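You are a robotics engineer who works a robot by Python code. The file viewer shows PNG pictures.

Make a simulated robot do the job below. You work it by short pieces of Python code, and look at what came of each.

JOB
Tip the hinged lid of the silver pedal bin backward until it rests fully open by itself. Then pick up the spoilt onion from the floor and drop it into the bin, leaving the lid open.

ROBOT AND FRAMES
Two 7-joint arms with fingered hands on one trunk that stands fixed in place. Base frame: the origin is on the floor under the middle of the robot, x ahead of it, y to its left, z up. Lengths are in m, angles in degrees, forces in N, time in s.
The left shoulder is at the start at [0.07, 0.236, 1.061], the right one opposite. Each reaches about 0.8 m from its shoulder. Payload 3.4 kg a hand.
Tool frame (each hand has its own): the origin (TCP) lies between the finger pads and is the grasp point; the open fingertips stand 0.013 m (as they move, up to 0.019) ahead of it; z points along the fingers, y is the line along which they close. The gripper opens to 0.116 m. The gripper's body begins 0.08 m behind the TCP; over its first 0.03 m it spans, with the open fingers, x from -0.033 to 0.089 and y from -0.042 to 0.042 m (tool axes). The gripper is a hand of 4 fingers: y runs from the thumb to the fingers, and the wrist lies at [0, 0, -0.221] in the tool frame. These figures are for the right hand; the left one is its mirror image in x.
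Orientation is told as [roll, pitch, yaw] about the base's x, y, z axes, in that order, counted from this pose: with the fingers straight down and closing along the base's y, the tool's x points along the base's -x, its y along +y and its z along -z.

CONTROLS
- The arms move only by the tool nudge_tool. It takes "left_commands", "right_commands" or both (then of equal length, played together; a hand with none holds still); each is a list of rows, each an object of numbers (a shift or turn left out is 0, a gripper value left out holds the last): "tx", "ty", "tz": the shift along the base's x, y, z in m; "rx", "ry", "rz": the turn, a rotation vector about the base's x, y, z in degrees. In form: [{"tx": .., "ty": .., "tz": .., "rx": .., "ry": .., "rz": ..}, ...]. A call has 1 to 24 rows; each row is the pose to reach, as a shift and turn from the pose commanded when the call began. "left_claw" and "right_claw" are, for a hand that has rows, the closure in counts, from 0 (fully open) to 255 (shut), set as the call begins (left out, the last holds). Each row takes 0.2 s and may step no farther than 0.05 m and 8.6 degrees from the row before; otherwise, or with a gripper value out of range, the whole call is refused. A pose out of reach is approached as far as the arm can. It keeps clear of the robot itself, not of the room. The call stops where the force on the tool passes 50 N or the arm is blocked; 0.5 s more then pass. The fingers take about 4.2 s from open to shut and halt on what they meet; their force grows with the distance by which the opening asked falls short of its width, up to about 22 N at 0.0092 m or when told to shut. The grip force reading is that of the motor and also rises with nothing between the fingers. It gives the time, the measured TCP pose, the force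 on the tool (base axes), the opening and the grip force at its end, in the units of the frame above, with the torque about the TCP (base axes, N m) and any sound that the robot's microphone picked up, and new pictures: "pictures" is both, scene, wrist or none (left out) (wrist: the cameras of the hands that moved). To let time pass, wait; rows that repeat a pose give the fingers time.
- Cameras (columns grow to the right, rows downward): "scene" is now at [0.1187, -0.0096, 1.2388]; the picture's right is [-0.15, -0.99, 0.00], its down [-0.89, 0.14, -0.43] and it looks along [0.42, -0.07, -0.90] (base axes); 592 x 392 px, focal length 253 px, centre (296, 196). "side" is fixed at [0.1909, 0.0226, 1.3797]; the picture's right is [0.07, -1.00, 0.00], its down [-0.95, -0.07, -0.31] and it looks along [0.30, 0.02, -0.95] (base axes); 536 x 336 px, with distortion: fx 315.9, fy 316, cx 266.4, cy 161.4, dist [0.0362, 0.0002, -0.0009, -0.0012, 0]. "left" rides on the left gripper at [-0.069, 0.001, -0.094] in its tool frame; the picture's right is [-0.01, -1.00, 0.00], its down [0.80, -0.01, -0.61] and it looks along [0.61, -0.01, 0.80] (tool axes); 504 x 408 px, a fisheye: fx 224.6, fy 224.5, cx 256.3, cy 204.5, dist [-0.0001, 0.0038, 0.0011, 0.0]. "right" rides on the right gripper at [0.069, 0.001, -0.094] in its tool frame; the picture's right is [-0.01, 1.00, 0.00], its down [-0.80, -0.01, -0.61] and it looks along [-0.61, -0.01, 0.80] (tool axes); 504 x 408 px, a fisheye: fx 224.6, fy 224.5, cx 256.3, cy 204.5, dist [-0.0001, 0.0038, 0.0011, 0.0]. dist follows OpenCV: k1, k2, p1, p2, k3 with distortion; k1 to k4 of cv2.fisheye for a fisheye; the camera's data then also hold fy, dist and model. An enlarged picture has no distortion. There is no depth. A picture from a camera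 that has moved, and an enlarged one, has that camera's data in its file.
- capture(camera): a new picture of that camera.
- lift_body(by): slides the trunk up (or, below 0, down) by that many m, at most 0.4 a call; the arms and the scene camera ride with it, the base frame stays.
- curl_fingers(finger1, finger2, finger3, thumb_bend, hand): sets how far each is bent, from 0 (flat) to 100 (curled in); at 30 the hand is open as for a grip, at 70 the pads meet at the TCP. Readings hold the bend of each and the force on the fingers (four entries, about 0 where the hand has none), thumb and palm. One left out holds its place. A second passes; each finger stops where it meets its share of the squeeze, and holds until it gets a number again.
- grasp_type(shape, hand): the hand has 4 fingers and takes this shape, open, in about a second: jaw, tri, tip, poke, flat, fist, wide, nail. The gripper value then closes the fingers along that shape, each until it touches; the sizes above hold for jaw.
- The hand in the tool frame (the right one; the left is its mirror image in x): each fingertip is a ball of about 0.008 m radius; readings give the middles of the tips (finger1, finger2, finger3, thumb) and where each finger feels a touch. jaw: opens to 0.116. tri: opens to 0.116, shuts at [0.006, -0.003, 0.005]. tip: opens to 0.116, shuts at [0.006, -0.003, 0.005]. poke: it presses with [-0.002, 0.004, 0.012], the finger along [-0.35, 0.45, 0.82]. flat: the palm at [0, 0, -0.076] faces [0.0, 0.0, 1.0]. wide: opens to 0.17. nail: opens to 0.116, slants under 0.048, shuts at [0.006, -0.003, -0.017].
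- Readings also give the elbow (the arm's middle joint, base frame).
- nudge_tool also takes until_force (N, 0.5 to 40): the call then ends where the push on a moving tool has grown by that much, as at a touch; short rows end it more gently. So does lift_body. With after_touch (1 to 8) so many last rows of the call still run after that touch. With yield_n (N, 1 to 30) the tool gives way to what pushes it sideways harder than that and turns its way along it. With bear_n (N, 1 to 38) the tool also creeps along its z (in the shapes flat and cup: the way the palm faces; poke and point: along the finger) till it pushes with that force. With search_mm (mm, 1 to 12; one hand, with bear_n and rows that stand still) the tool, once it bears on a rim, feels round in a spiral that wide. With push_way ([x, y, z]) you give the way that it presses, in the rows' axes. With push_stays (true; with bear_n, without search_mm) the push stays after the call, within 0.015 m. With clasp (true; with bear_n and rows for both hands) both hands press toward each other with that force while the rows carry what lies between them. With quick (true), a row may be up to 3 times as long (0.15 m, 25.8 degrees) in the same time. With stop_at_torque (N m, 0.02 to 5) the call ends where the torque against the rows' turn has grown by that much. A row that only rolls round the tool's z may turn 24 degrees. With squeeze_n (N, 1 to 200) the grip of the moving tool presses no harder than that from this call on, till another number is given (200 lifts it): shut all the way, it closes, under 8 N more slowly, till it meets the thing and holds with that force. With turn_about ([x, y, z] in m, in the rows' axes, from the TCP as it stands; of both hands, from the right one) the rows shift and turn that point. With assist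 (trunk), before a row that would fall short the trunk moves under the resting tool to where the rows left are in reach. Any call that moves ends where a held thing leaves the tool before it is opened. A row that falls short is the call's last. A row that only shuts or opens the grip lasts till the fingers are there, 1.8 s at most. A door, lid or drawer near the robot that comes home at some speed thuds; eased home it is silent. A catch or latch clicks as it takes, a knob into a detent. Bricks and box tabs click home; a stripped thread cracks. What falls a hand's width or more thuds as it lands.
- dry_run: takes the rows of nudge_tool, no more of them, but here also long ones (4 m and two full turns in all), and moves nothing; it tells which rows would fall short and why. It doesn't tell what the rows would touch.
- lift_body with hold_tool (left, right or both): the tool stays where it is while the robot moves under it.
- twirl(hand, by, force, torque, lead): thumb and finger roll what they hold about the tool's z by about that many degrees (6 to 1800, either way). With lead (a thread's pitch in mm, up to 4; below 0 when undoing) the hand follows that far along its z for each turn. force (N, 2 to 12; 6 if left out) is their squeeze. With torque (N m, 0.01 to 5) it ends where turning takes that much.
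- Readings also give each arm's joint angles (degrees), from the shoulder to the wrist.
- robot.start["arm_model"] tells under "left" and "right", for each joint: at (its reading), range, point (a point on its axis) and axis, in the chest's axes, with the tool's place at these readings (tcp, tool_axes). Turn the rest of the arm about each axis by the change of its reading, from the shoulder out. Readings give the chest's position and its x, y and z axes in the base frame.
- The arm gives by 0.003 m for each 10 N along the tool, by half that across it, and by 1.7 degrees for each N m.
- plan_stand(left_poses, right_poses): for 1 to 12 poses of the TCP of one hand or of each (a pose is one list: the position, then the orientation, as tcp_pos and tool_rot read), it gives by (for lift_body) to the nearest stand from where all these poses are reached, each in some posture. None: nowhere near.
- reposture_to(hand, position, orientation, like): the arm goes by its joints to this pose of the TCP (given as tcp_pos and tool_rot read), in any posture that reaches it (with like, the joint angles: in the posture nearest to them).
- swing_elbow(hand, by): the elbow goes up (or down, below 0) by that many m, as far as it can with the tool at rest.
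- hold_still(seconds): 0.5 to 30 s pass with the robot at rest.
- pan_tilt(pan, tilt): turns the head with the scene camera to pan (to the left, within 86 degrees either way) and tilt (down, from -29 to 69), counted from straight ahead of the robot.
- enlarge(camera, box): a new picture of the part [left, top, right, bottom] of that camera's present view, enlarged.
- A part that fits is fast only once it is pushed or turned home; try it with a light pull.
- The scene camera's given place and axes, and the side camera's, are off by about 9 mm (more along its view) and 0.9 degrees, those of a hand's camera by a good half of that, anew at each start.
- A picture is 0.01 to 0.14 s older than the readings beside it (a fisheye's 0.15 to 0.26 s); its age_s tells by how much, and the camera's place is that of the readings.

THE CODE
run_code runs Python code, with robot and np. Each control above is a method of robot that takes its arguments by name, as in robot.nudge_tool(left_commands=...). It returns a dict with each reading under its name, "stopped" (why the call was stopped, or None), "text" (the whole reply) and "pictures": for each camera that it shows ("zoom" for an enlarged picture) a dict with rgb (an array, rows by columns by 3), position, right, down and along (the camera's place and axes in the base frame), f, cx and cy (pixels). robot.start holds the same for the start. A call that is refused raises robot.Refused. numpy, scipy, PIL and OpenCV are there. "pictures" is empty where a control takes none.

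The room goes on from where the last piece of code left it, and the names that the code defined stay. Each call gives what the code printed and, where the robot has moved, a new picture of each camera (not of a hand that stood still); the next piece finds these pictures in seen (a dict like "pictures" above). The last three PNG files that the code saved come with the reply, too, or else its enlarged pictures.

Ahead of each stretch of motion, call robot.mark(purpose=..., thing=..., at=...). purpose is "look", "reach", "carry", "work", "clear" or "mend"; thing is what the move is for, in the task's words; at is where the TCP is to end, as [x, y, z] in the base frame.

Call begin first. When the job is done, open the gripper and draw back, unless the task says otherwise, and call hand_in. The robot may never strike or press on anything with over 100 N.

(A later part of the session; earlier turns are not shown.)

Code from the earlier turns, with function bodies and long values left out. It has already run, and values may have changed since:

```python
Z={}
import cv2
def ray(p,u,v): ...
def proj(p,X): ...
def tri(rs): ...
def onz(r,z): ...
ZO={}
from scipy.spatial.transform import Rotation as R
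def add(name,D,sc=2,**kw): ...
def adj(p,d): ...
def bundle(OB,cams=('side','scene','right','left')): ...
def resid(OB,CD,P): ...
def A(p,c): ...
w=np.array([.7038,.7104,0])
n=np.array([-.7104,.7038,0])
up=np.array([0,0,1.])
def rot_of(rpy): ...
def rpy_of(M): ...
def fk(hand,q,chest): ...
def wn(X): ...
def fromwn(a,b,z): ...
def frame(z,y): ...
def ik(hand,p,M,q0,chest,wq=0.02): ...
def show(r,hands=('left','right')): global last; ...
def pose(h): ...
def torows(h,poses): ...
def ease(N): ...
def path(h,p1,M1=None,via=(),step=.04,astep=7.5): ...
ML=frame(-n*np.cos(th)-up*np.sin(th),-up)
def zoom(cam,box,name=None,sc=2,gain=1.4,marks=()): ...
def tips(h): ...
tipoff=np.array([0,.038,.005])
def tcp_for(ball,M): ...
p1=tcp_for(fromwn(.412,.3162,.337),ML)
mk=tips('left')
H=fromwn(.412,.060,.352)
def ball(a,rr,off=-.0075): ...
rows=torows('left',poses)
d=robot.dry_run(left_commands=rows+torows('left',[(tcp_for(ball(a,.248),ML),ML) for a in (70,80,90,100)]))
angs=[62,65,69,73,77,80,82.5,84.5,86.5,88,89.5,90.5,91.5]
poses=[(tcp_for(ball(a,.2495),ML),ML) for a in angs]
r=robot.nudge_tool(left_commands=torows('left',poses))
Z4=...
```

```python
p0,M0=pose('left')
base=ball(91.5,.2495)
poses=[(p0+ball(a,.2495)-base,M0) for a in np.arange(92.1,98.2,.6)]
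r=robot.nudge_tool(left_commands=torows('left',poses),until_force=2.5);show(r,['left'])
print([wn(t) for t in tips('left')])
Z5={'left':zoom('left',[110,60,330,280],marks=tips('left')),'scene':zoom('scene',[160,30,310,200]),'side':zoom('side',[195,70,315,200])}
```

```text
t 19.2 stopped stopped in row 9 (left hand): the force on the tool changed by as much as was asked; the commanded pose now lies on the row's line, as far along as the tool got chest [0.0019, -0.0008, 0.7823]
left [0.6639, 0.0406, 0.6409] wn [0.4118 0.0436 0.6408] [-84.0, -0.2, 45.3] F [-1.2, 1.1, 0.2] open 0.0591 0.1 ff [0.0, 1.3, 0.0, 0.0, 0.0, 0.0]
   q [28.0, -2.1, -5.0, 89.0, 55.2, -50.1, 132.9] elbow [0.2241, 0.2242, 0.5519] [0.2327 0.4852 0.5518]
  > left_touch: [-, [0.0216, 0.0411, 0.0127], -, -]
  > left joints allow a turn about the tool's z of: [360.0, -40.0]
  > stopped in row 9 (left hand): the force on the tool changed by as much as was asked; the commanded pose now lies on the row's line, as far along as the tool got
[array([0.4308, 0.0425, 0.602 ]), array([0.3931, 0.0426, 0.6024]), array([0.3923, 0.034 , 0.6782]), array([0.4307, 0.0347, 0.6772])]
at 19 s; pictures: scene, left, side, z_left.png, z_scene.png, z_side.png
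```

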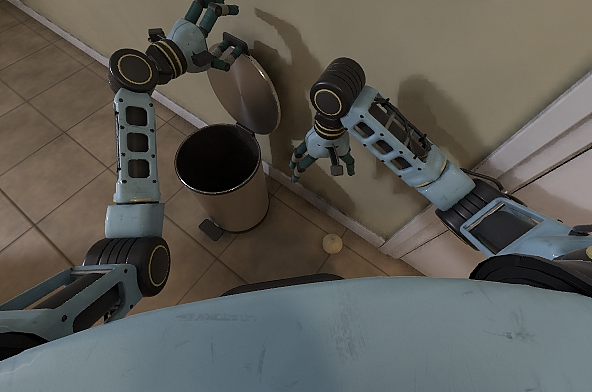

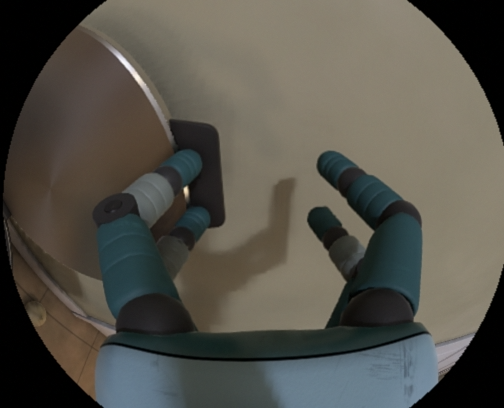

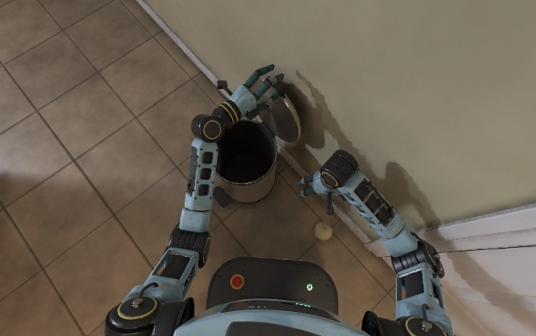

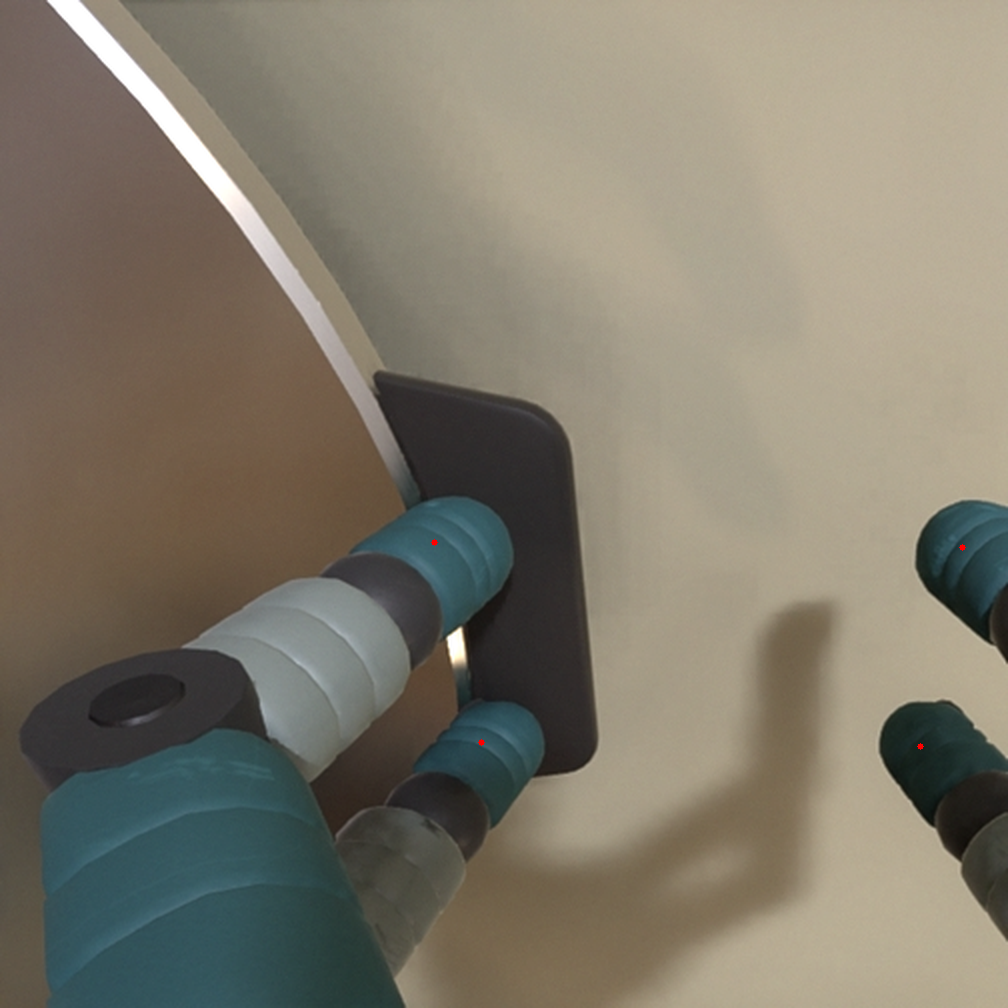

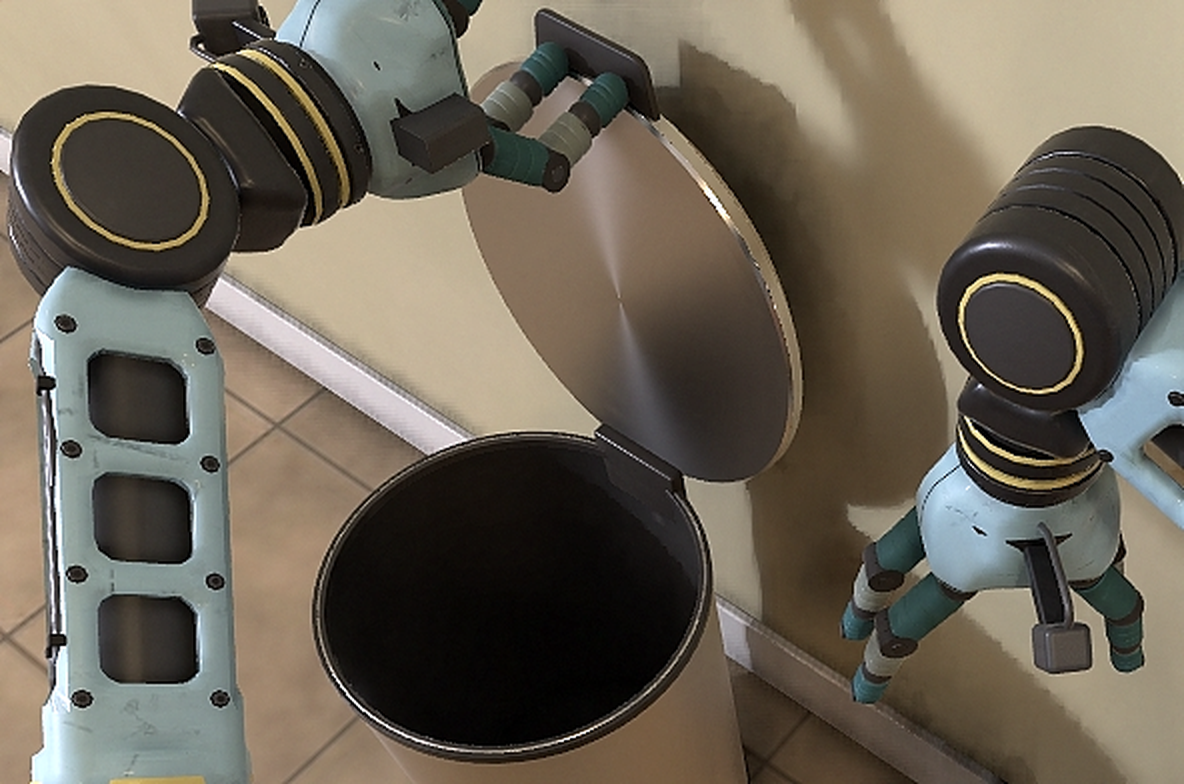

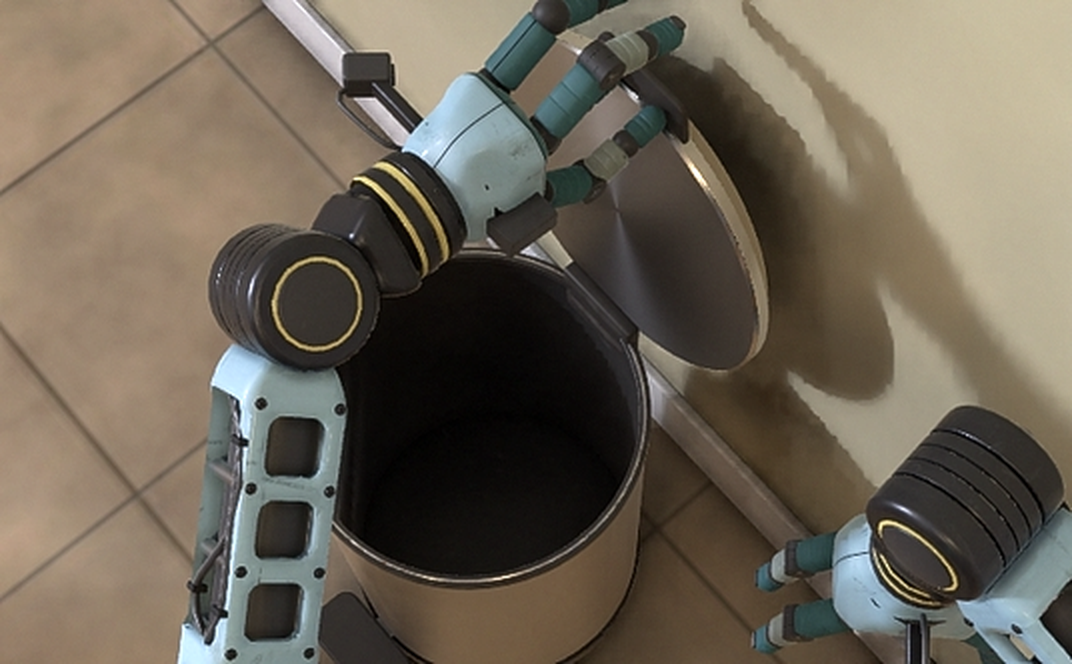

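```python
p0,M0=pose('left')
r=robot.nudge_tool(left_commands=torows('left',[(p0-n*s,M0) for s in(.001,.002)]));show(r,['left'])
Z6={'scene':zoom('scene',[160,30,310,200])}
def shift(a,b,box):
    l,t,rr,bb=box
    g=lambda p:cv2.cvtColor(p['rgb'],cv2.COLOR_RGB2GRAY).astype('float32')[t:bb,l:rr]
    W=np.eye(2,3,dtype='float32');cv2.findTransformECC(g(a),g(b),W,cv2.MOTION_TRANSLATION);return W[:,2].round(2)
print('rim',shift(Z4['scene'],Z5['scene'],(150,280,360,390)),shift(Z5['scene'],Z6['scene'],(150,280,360,390)),'tab',shift(Z5['scene'],Z6['scene'],(262,0,340,40)))
```

```text
t 19.9 stopped None chest [0.0015, -0.0006, 0.7823]
left [0.6634, 0.0416, 0.6408] wn [0.4121 0.0446 0.6407] [-83.8, 0.0, 45.2] F [-3.3, 2.5, 0.9] open 0.0591 0.1 ff [0.0, 4.3, 0.0, 0.0, 0.0, 0.0]
   q [28.1, -2.1, -5.1, 88.7, 55.2, -50.2, 132.8] elbow [0.2246, 0.2211, 0.5509] [0.2308 0.4827 0.5508]
  > left_touch: [-, [0.0199, 0.0413, 0.0133], -, -]
  > left joints allow a turn about the tool's z of: [360.0, -40.0]
rim [-0.02  0.02] [ 0.33 -0.16] tab [0.53 0.27]
at 20 s; pictures: scene, side, z_scene.png
```

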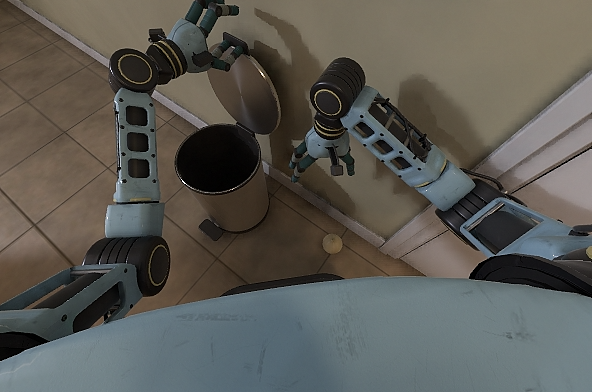

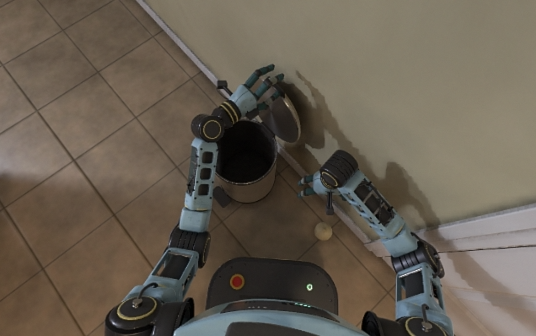

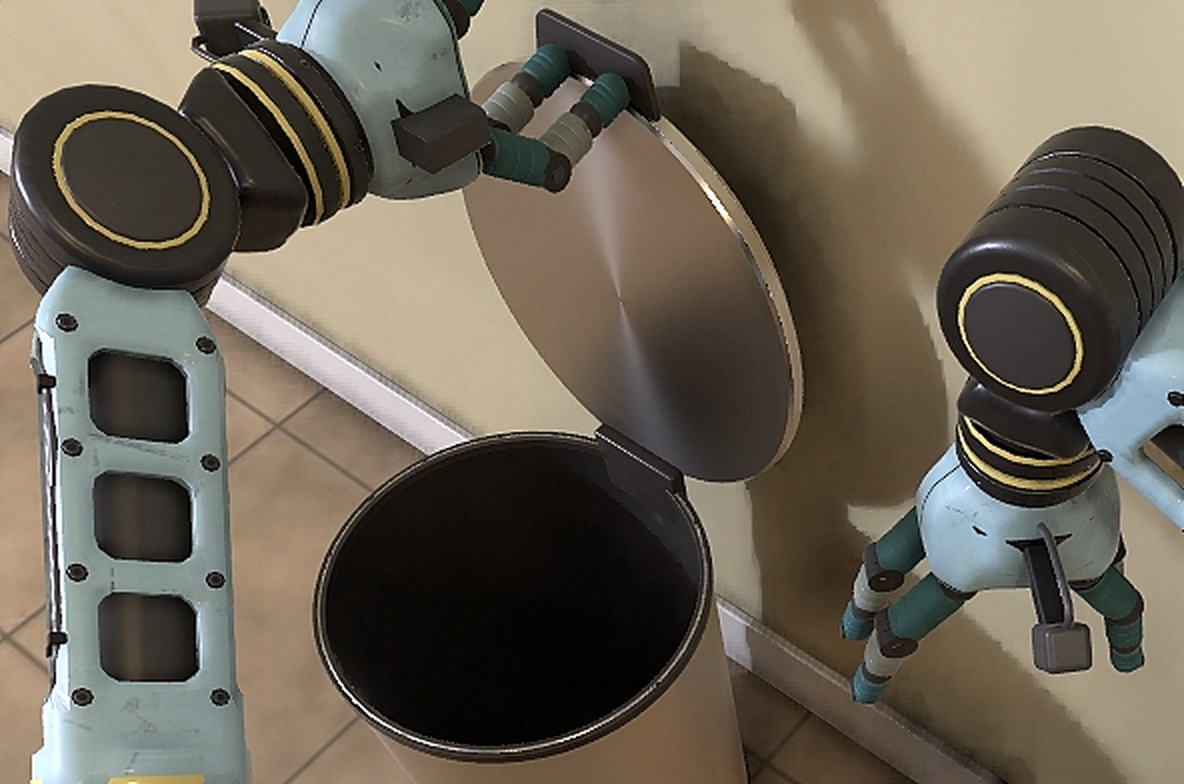

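```python
p1=fromwn(.43,.41,.60)
robot.mark(purpose='clear',thing='hinged lid of the silver pedal bin',at=[float(x) for x in p1])
rows=torows('left',path('left',p1,ML))
d=robot.dry_run(left_commands=rows);print(d['text'])
if 'every row is in reach' in d['text']:
    r=robot.nudge_tool(left_commands=rows,left_claw=0);show(r)
    Z7={'scene':zoom('scene',[160,30,310,200])}
    print('tab',shift(Z6['scene'],Z7['scene'],(350,90,410,220)))
    ZO2={'scene':zoom('scene',[295,205,395,275],name='o_scene'),'right':zoom('right',[120,20,260,130])}
```

```text
every row is in reach
left fingertips at the last pose, as now bent (base frame): [[0.433, 0.322, 0.562], [0.406, 0.295, 0.563], [0.411, 0.289, 0.637], [0.438, 0.316, 0.637]]
t 22.6 stopped None chest [0.0007, 0.0005, 0.7813]
left [0.419, 0.3094, 0.6006] wn [0.4304 0.4067 0.6005] [-84.0, -0.1, 45.4] F [-0.8, -0.5, -0.1] open 0.1157 0.1 ff [0.0, 0.1, 0.0, 0.1, 0.0, 0.0]
   q [-17.1, 13.2, 41.4, 120.7, 100.6, -77.3, 116.1] elbow [0.013, 0.3191, 0.5262] [0.1515 0.702  0.5261]
right [0.4172, -0.1253, 0.4615] wn [0.1203 0.1021 0.4614] [-0.1, 0.0, 0.0] F [0.7, 0.1, -0.6] open 0.1159 0.0 ff [0.0, 0.0, 0.0, 0.0, 0.0, 0.1]
   q [31.9, 25.1, -41.2, 110.6, 43.0, -114.9, -38.8] elbow [0.223, -0.3362, 0.5783] [-0.1662  0.0916  0.5782]
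  > left joints allow a turn about the tool's z of: [290.0, -90.0]
tab [ 0.04 -0.21]
at 23 s; pictures: scene, left, side, z_scene.png, o_scene.png, z_right.png
```

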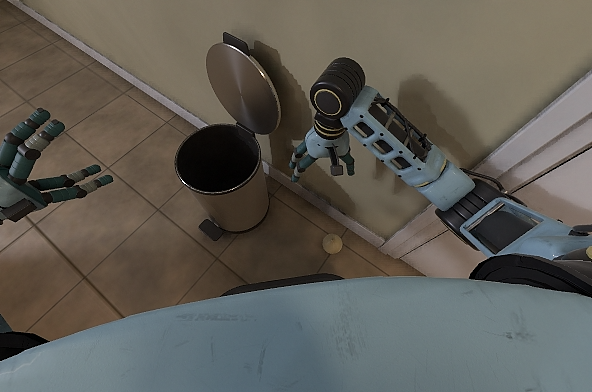

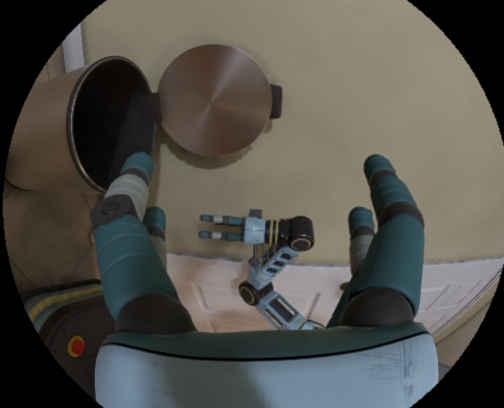

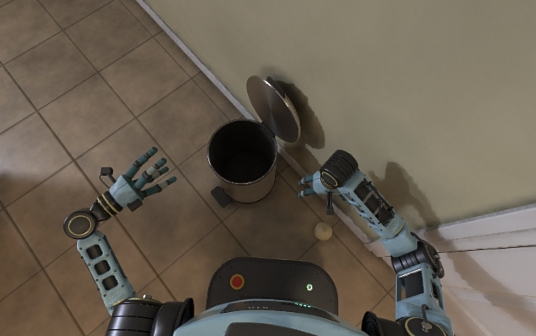

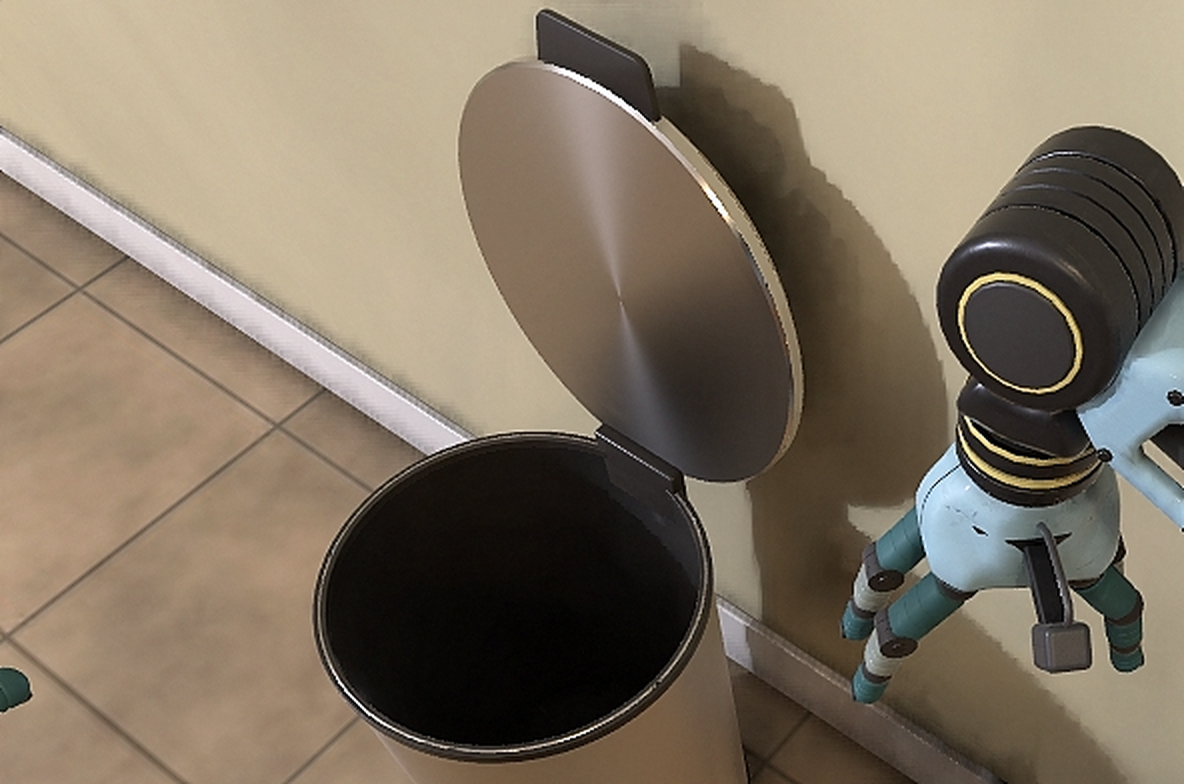

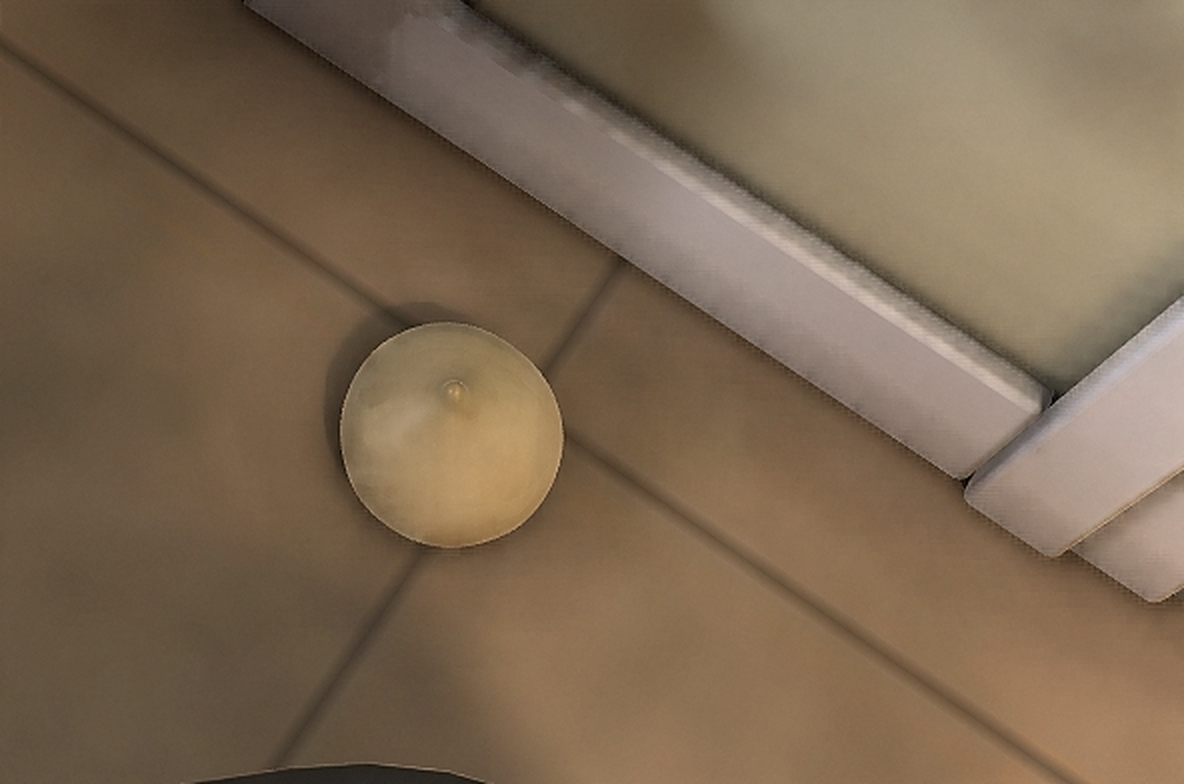

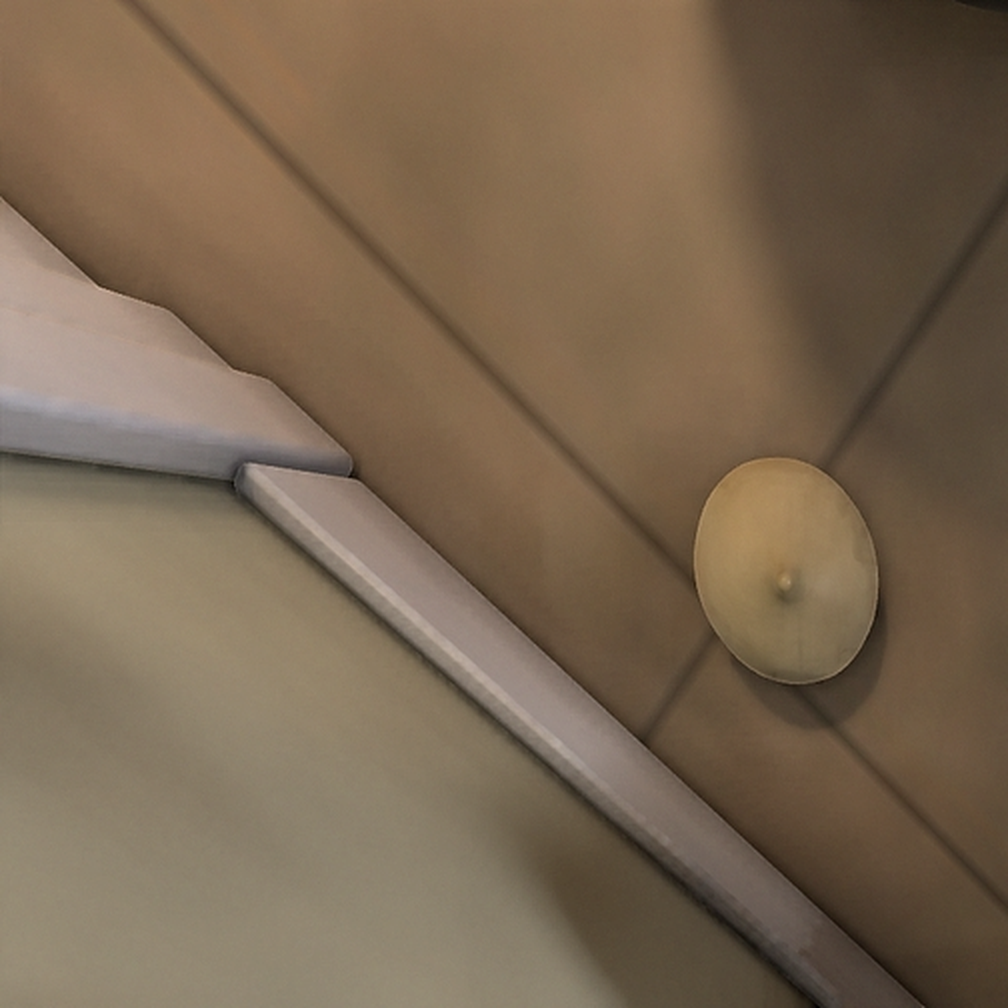

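```python
print(tri([ray(A(ZO2['scene'],'scene'),452/2,435/2),ray(A(ZO2['right'],'right'),786/2,573/2),ray(A(ZO['side'],'side'),473/2,262/2),ray(A(Z['left'],'left'),609/2,877/2)]))
print(onz(ray(ZO2['right'],786/2,573/2),.03),onz(ray(A(ZO2['right'],'right'),786/2,573/2),.03))
def sim(h,poses,chest,q):
    q=np.array(q)
    for p,M in poses:
        q,e=ik(h,p,M,q,chest);pts=fk(h,q,chest)[2];s,el,wr=pts[1],pts[3],pts[5]
        u=(wr-s)/np.linalg.norm(wr-s);c=s+u*((el-s)@u);rad=np.linalg.norm(el-c)
        print(wn(p),q.round(0),round(e,2),'elbow',el.round(2),'n',wn(el)[1],'worst',round(wn(c)[1]-rad*np.sqrt(1-(u@n)**2),3),'wrist n',wn(wr)[1])
ON=np.array([.345,-.203,.03])
MG=R.from_rotvec(-w*np.radians(5)).as_matrix()@rot_of([0,0,-45])
keep=last;dz=-.10
last=dict(keep);last['right_tcp_pos']=list(np.array(keep['right_tcp_pos'])+[0,0,dz])
preg=ON-MG[:,2]*.10
ps=path('right',preg,MG,via=[fromwn(.06,.135,.22)])
last=keep
sim('right',ps+[(ON,MG)],np.array(last['chest position'])+[0,0,dz],last['right_joint angles'])
```

```text
(array([ 0.3455, -0.2036,  0.0263]), [0.0008, 0.0007, 0.0004, 0.0004])
[ 0.3496 -0.2081  0.03  ] [ 0.3449 -0.2029  0.03  ]
[0.1149 0.1049 0.3489] [  30.   26.  -42.  111.   41. -113.  -37.] 0.0 elbow [ 0.21 -0.34  0.47] n 0.0974 worst 0.002 wrist n 0.1061
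[0.1041 0.1099 0.3238] [  25.   27.  -42.  112.   38. -110.  -33.] 0.0 elbow [ 0.2  -0.34  0.46] n 0.1059 worst 0.002 wrist n 0.1132
[0.0903 0.115  0.2922] [  20.   29.  -42.  112.   34. -105.  -28.] 0.0 elbow [ 0.17 -0.35  0.45] n 0.1169 worst 0.003 wrist n 0.1208
[0.0763 0.1184 0.2606] [  15.   30.  -43.  112.   30. -101.  -23.] 0.0 elbow [ 0.15 -0.35  0.45] n 0.128 worst 0.004 wrist n 0.1268
[0.0619 0.1199 0.229 ] [ 10.  31. -43. 110.  27. -95. -18.] 0.0 elbow [ 0.13 -0.36  0.44] n 0.1389 worst 0.007 wrist n 0.131
[0.0473 0.1192 0.1974] [  6.  31. -42. 107.  24. -90. -14.] 0.0 elbow [ 0.12 -0.36  0.44] n 0.1495 worst 0.01 wrist n 0.1329
[0.0324 0.1158 0.1662] [  3.  31. -41. 104.  21. -85. -10.] 0.0 elbow [ 0.1  -0.36  0.44] n 0.1593 worst 0.014 wrist n 0.132
[0.0203 0.1108 0.1416] [  1.  31. -40. 100.  19. -80.  -6.] 0.0 elbow [ 0.09 -0.36  0.44] n 0.1663 worst 0.018 wrist n 0.1291
[0.0143 0.1074 0.1296] [  0.  30. -40.  98.  18. -78.  -5.] 0.0 elbow [ 0.09 -0.36  0.44] n 0.1694 worst 0.02 wrist n 0.1267
[0.0143 0.0987 0.0299] [  5.  21. -43.  70.  16. -60. -10.] 0.0 elbow [ 0.11 -0.32  0.42] n 0.1833 worst 0.066 wrist n 0.118
at 23 s; pictures: none, as the robot has not moved
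```

```python
robot.mark(purpose='reach',thing='spoilt onion',at=[float(x) for x in ON])
r=robot.lift_body(by=-0.10);show(r)
ps=path('right',preg,MG,via=[fromwn(.06,.135,.22)])
rows=torows('right',ps)
d=robot.dry_run(right_commands=torows('right',ps+[(ON,MG)]));print(d['text'])
if r['stopped'] is None and 'every row is in reach' in d['text']:
    r=robot.nudge_tool(right_commands=rows);show(r,['right'])
    ZO3={'right':zoom('right',[150,30,360,230],marks=[ON]+tips('right')),'scene':zoom('scene',[280,170,420,280])}
```

```text
t 24.4 stopped None chest [0.0014, -0.0001, 0.6809]
left [0.4203, 0.3115, 0.501] wn [0.4328 0.4073 0.5009] [-84.1, -0.2, 45.3] F [0.3, -0.1, -0.9] open 0.1157 0.0 ff [0.1, 0.1, 0.0, 0.0, 0.1, 0.0]
   q [-16.7, 12.9, 41.6, 120.6, 100.3, -77.8, 116.3] elbow [0.0146, 0.3156, 0.4219] [0.1502 0.6984 0.4218]
right [0.4178, -0.1248, 0.3622] wn [0.1211 0.102  0.3621] [-0.1, 0.0, 0.0] F [-0.3, 0.3, 0.6] open 0.1159 0.0 ff [0.0, 0.1, 0.0, 0.1, 0.1, 0.0]
   q [32.0, 25.0, -41.2, 110.6, 43.0, -115.0, -38.8] elbow [0.2249, -0.3362, 0.4739] [-0.1649  0.0902  0.4738]
every row is in reach
right fingertips at the last pose, as now bent (base frame): [[0.378, -0.144, 0.024], [0.404, -0.171, 0.027], [0.311, -0.264, 0.027], [0.284, -0.238, 0.024]]
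t 26.7 stopped None chest [0.0011, -0.0003, 0.6814]
right [0.3376, -0.1959, 0.129] wn [0.0141 0.1089 0.1289] [-0.1, -4.9, -44.8] F [-0.3, -0.3, 1.3] open 0.1159 0.0 ff [0.0, 0.0, 0.0, 0.0, 0.0, 0.1]
   q [6.6, 36.2, -49.8, 98.2, 23.9, -75.4, 2.0] elbow [0.1146, -0.3794, 0.4533] [-0.2732  0.1382  0.4532]
  > right joints allow a turn about the tool's z of: [190.0, -220.0]
at 27 s; pictures: scene, right, left, side, z_right.png, z_scene.png
```

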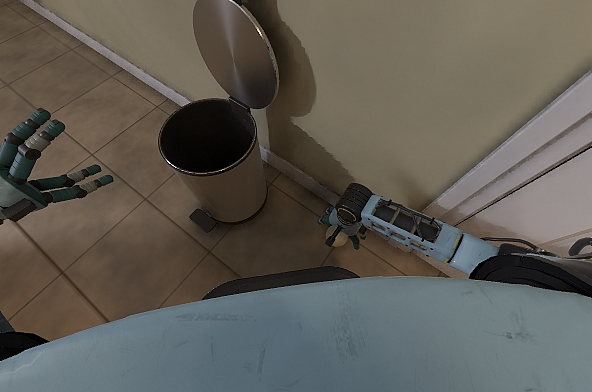

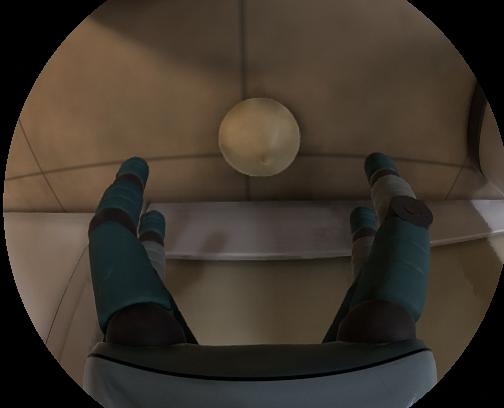

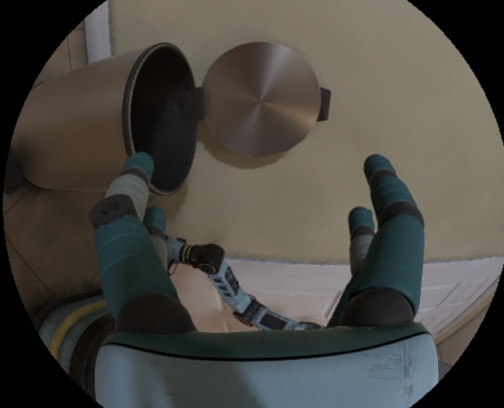

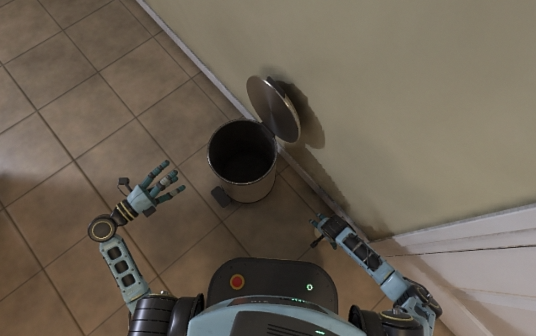

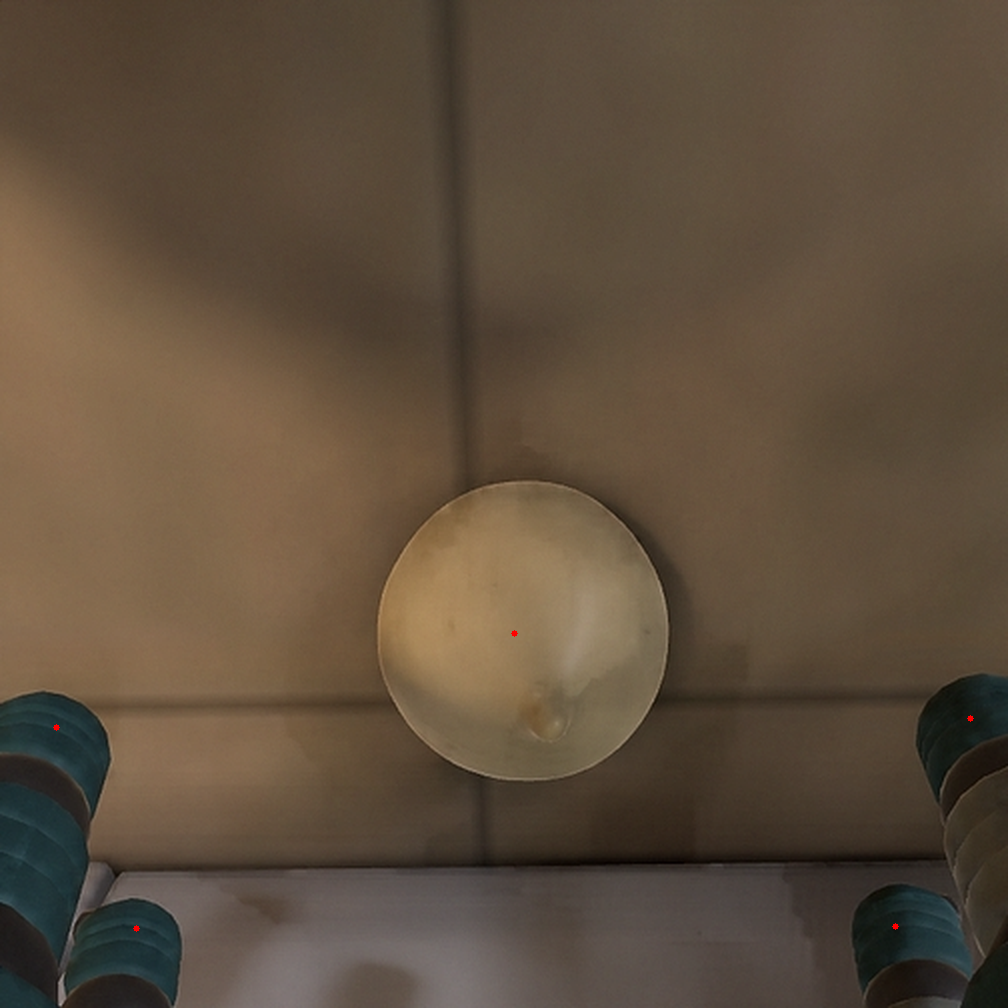

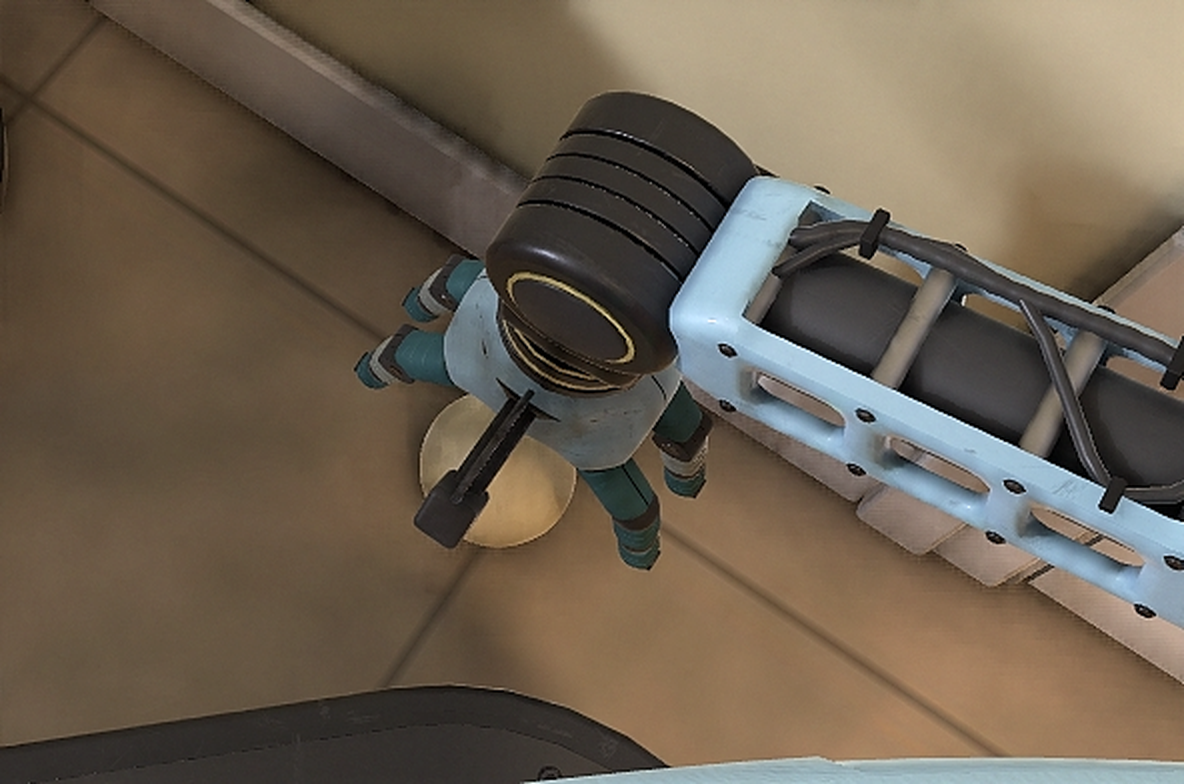

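```python
G=ON+w*.001+[0,0,.0]
r=robot.nudge_tool(right_commands=torows('right',path('right',G,MG,step=.022)));show(r,['right'])
if r['stopped'] is None and np.linalg.norm(r['right_ft_force'])<4:
    r=robot.nudge_tool(right_commands=[dict(tx=0)],right_claw=255,squeeze_n=12);show(r,['right'])
print(r['right_fingertips'])
```

```text
t 28.6 stopped None chest [0.0011, -0.0002, 0.6814]
right [0.3465, -0.2045, 0.0301] wn [0.0143 0.0966 0.03  ] [0.0, -5.1, -45.3] F [0.7, -0.1, 0.8] open 0.1159 0.2 ff [0.0, 0.0, 0.0, 0.0, 0.0, 0.0]
   q [9.6, 25.3, -52.4, 70.1, 21.2, -58.0, -3.3] elbow [0.1303, -0.3307, 0.4301] [-0.2275  0.1613  0.43  ]
  > right joints allow a turn about the tool's z of: [200.0, -220.0]
t 31.8 stopped None chest [0.0012, -0.0003, 0.6814]
right [0.3465, -0.2044, 0.0297] wn [0.0144 0.0966 0.0296] [0.1, -5.1, -45.3] F [-0.3, -0.1, -0.4] open 0.0562 11.7 ff [9.8, 9.0, 9.6, 0.0, 8.9, 0.1]
   q [9.6, 25.3, -52.5, 70.0, 21.1, -57.9, -3.3] elbow [0.1303, -0.3307, 0.4301] [-0.2275  0.1613  0.43  ]
  > right_touch: [[0.0164, 0.0358, 0.0043], [-0.016, 0.035, 0.0038], [-0.0176, -0.0288, 0.0035], [0.0164, -0.0289, 0.0055]]
  > right joints allow a turn about the tool's z of: [200.0, -220.0]
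[[0.0187, 0.0405, 0.0053], [-0.0189, 0.0402, 0.0046], [-0.0195, -0.0341, 0.0048], [0.0188, -0.0334, 0.004]]
at 32 s; pictures: scene, right, side
```

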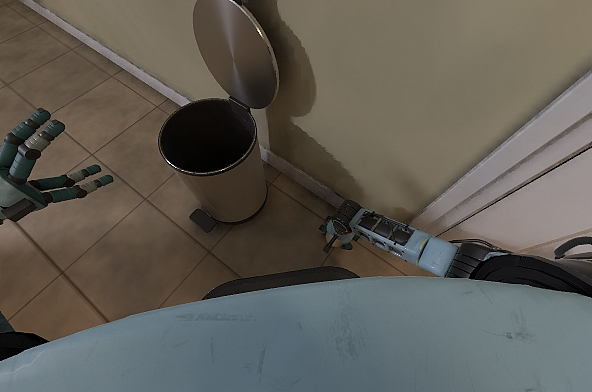

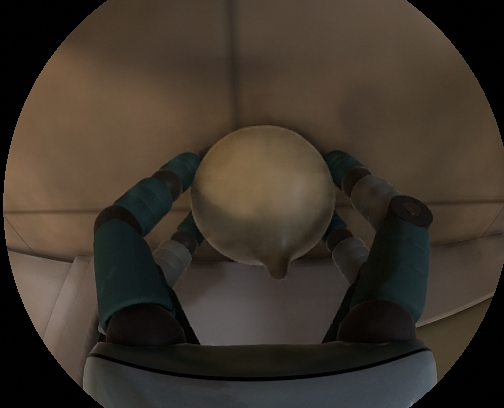

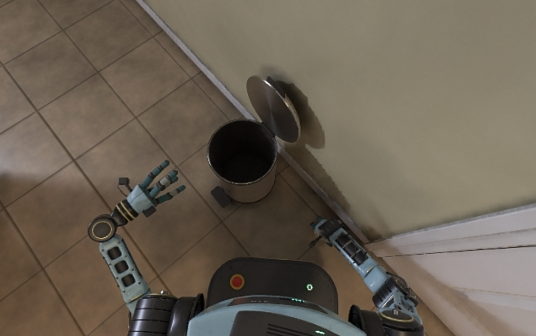

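```python
MD=R.from_rotvec(-n*np.radians(33)).as_matrix()@MG
print(MD[:,2]@w,MD[:,2]@n)
DP=fromwn(.408,.183,.36)
ps=path('right',DP,MD,via=[fromwn(.02,.12,.25),fromwn(.13,.19,.52),fromwn(.36,.185,.49)],step=.038)
print(len(ps))
sim('right',ps,np.array(last['chest position']),last['right_joint angles'])
bc=fromwn(.412,.1805,0)
def bindist(X):
    rr=np.linalg.norm((X-bc)[:2]);return np.hypot(max(0,abs(rr-.12)-.005),max(0,X[2]-.352))
hp=[[x,y,z] for x in(-.019,.019) for y,z in((.04,.005),(-.034,.005),(.058,-.035),(-.058,-.035),(.042,-.1),(-.042,-.1))]
print([ (round(min(bindist(p+M@np.array(h)) for h in hp)-.012,3),round(bindist(p)-.038,3)) for p,M in ps])
print(robot.dry_run(right_commands=torows('right',ps))['text'])
```

```text
0.5425678445688079 -0.08715596906482657
21
[0.0149 0.0982 0.0441] [  9.  27. -52.  75.  21. -60.  -2.] 0.0 elbow [ 0.13 -0.34  0.43] n 0.157 worst 0.056 wrist n 0.1179
[0.0169 0.1018 0.073 ] [  7.  31. -51.  84.  22. -64.  -1.] 0.0 elbow [ 0.12 -0.36  0.44] n 0.1509 worst 0.04 wrist n 0.1215
[0.0213 0.1068 0.1089] [  5.  35. -50.  94.  22. -68.   2.] 0.0 elbow [ 0.11 -0.38  0.45] n 0.1443 worst 0.025 wrist n 0.1264
[0.0275 0.1122 0.1444] [  5.  38. -48. 103.  23. -72.   4.] 0.0 elbow [ 0.11 -0.39  0.45] n 0.1384 worst 0.015 wrist n 0.1319
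[0.0358 0.118  0.1795] [  4.  40. -47. 110.  24. -76.   5.] 0.0 elbow [ 0.11 -0.4   0.46] n 0.1333 worst 0.007 wrist n 0.1377
[0.046  0.1241 0.214 ] [  5.  40. -46. 116.  25. -81.   7.] 0.0 elbow [ 0.11 -0.4   0.46] n 0.129 worst 0.003 wrist n 0.1438
[0.0584 0.1304 0.2477] [  6.  40. -45. 121.  26. -85.   8.] 0.0 elbow [ 0.11 -0.4   0.46] n 0.1254 worst -0.0 wrist n 0.1501
[0.0731 0.1369 0.2805] [  9.  39. -44. 125.  27. -90.  10.] 0.0 elbow [ 0.12 -0.39  0.46] n 0.1225 worst -0.002 wrist n 0.1565
[0.0902 0.1434 0.312 ] [ 12.  36. -43. 128.  28. -95.  11.] 0.0 elbow [ 0.14 -0.38  0.46] n 0.1202 worst -0.002 wrist n 0.163
[0.1099 0.15   0.342 ] [ 16.  32. -43. 129.  29. -99.  12.] 0.0 elbow [ 0.16 -0.36  0.45] n 0.1185 worst -0.002 wrist n 0.1695
[0.1326 0.1564 0.3698] [  21.   27.  -44.  128.   30. -103.   14.] 0.0 elbow [ 0.18 -0.34  0.45] n 0.1177 worst -0.001 wrist n 0.1759
[0.1584 0.1625 0.3948] [  25.   22.  -44.  126.   30. -106.   14.] 0.0 elbow [ 0.2  -0.32  0.46] n 0.1181 worst 0.002 wrist n 0.182
[0.1874 0.1683 0.4162] [  30.   17.  -45.  122.   29. -108.   15.] 0.0 elbow [ 0.22 -0.3   0.46] n 0.1201 worst 0.006 wrist n 0.1878
[0.2196 0.1734 0.4325] [  35.   12.  -46.  117.   29. -107.   15.] 0.0 elbow [ 0.24 -0.27  0.47] n 0.1237 worst 0.013 wrist n 0.1929
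[0.2543 0.1777 0.4424] [  38.    7.  -47.  110.   28. -105.   15.] 0.0 elbow [ 0.25 -0.25  0.48] n 0.1292 worst 0.023 wrist n 0.1971
[0.2905 0.1808 0.4445] [  41.    3.  -48.  103.   26. -101.   14.] 0.0 elbow [ 0.27 -0.23  0.49] n 0.1362 worst 0.036 wrist n 0.2003
[0.3262 0.1828 0.4377] [ 44.  -1. -49.  94.  25. -95.  13.] 0.0 elbow [ 0.27 -0.21  0.5 ] n 0.1448 worst 0.052 wrist n 0.2022
[0.3589 0.1837 0.4218] [ 45.  -4. -50.  85.  23. -88.  12.] 0.0 elbow [ 0.27 -0.19  0.5 ] n 0.1544 worst 0.069 wrist n 0.203
[0.386  0.1836 0.3976] [ 46.  -7. -51.  76.  22. -80.  11.] 0.0 elbow [ 0.27 -0.18  0.51] n 0.1645 worst 0.087 wrist n 0.2029
[0.4022 0.1832 0.3733] [ 46.  -9. -52.  69.  21. -73.  11.] 0.0 elbow [ 0.27 -0.17  0.51] n 0.1723 worst 0.101 wrist n 0.2025
[0.408  0.183  0.3599] [ 45. -10. -52.  66.  20. -70.  10.] 0.0 elbow [ 0.27 -0.17  0.51] n 0.1761 worst 0.107 wrist n 0.2023
[(np.float64(0.208), np.float64(0.243)), (np.float64(0.206), np.float64(0.24)), (np.float64(0.202), np.float64(0.235)), (np.float64(0.196), np.float64(0.227)), (np.float64(0.188), np.float64(0.218)), (np.float64(0.179), np.float64(0.207)), (np.float64(0.167), np.float64(0.194)), (np.float64(0.153), np.float64(0.179)), (np.float64(0.137), np.float64(0.161)), (np.float64(0.124), np.float64(0.141)), (np.float64(0.105), np.float64(0.118)), (np.float64(0.09), np.float64(0.098)), (np.float64(0.082), np.float64(0.081)), (np.float64(0.082), np.float64(0.067)), (np.float64(0.082), np.float64(0.058)), (np.float64(0.064), np.float64(0.055)), (np.float64(0.052), np.float64(0.053)), (np.float64(0.046), np.float64(0.055)), (np.float64(0.036), np.float64(0.062)), (np.float64(0.027), np.float64(0.069)), (np.float64(0.028), np.float64(0.073))]
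every row is in reach
right fingertips at the last pose, as now bent (base frame): [[0.575, 0.176, 0.378], [0.6, 0.148, 0.38], [0.557, 0.104, 0.34], [0.531, 0.131, 0.338]]
at 32 s; pictures: scene, side
```

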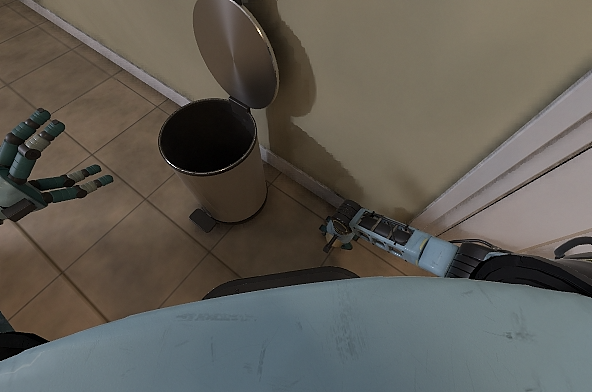

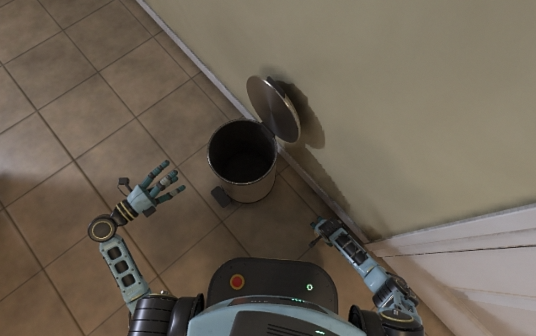

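```python
ps=path('right',DP,MD,via=[fromwn(.025,.14,.25),fromwn(.14,.255,.52),fromwn(.36,.19,.49)],step=.038)
rows=torows('right',ps);d=robot.dry_run(right_commands=rows);print(len(rows),d['text'])
print(min(min(bindist(p+M@np.array(h)) for h in hp+[[.089,0,-.094]])-.012 for p,M in ps))
if 'every row is in reach' in d['text']:
    robot.mark(purpose='carry',thing='spoilt onion',at=[float(x) for x in DP])
    r=robot.nudge_tool(right_commands=rows);show(r,['right'])
    zoom('scene',[140,20,320,200]);
```

```text
21 every row is in reach
right fingertips at the last pose, as now bent (base frame): [[0.575, 0.176, 0.378], [0.6, 0.148, 0.38], [0.557, 0.104, 0.34], [0.531, 0.131, 0.338]]
0.026946968667821144
t 37.3 stopped None chest [0.0009, 0.0008, 0.6803]
right [0.5619, 0.1362, 0.3607] wn [0.4079 0.1833 0.3606] [33.1, -4.0, -47.6] F [0.7, -0.6, -1.3] open 0.0558 12.4 ff [10.9, 9.8, 11.3, 0.0, 9.7, 0.1]
   q [43.8, -10.3, -50.2, 67.5, 18.3, -71.0, 8.8] elbow [0.2656, -0.1662, 0.5017] [-0.0154  0.181   0.5016]
  > right_touch: [[0.0169, 0.0349, 0.0039], [-0.0168, 0.0351, 0.0036], [-0.017, -0.0291, 0.0032], [0.0157, -0.0293, 0.0039]]
  > right joints allow a turn about the tool's z of: [30.0, -210.0]
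at 37 s; pictures: scene, right, side, z_scene.png
```

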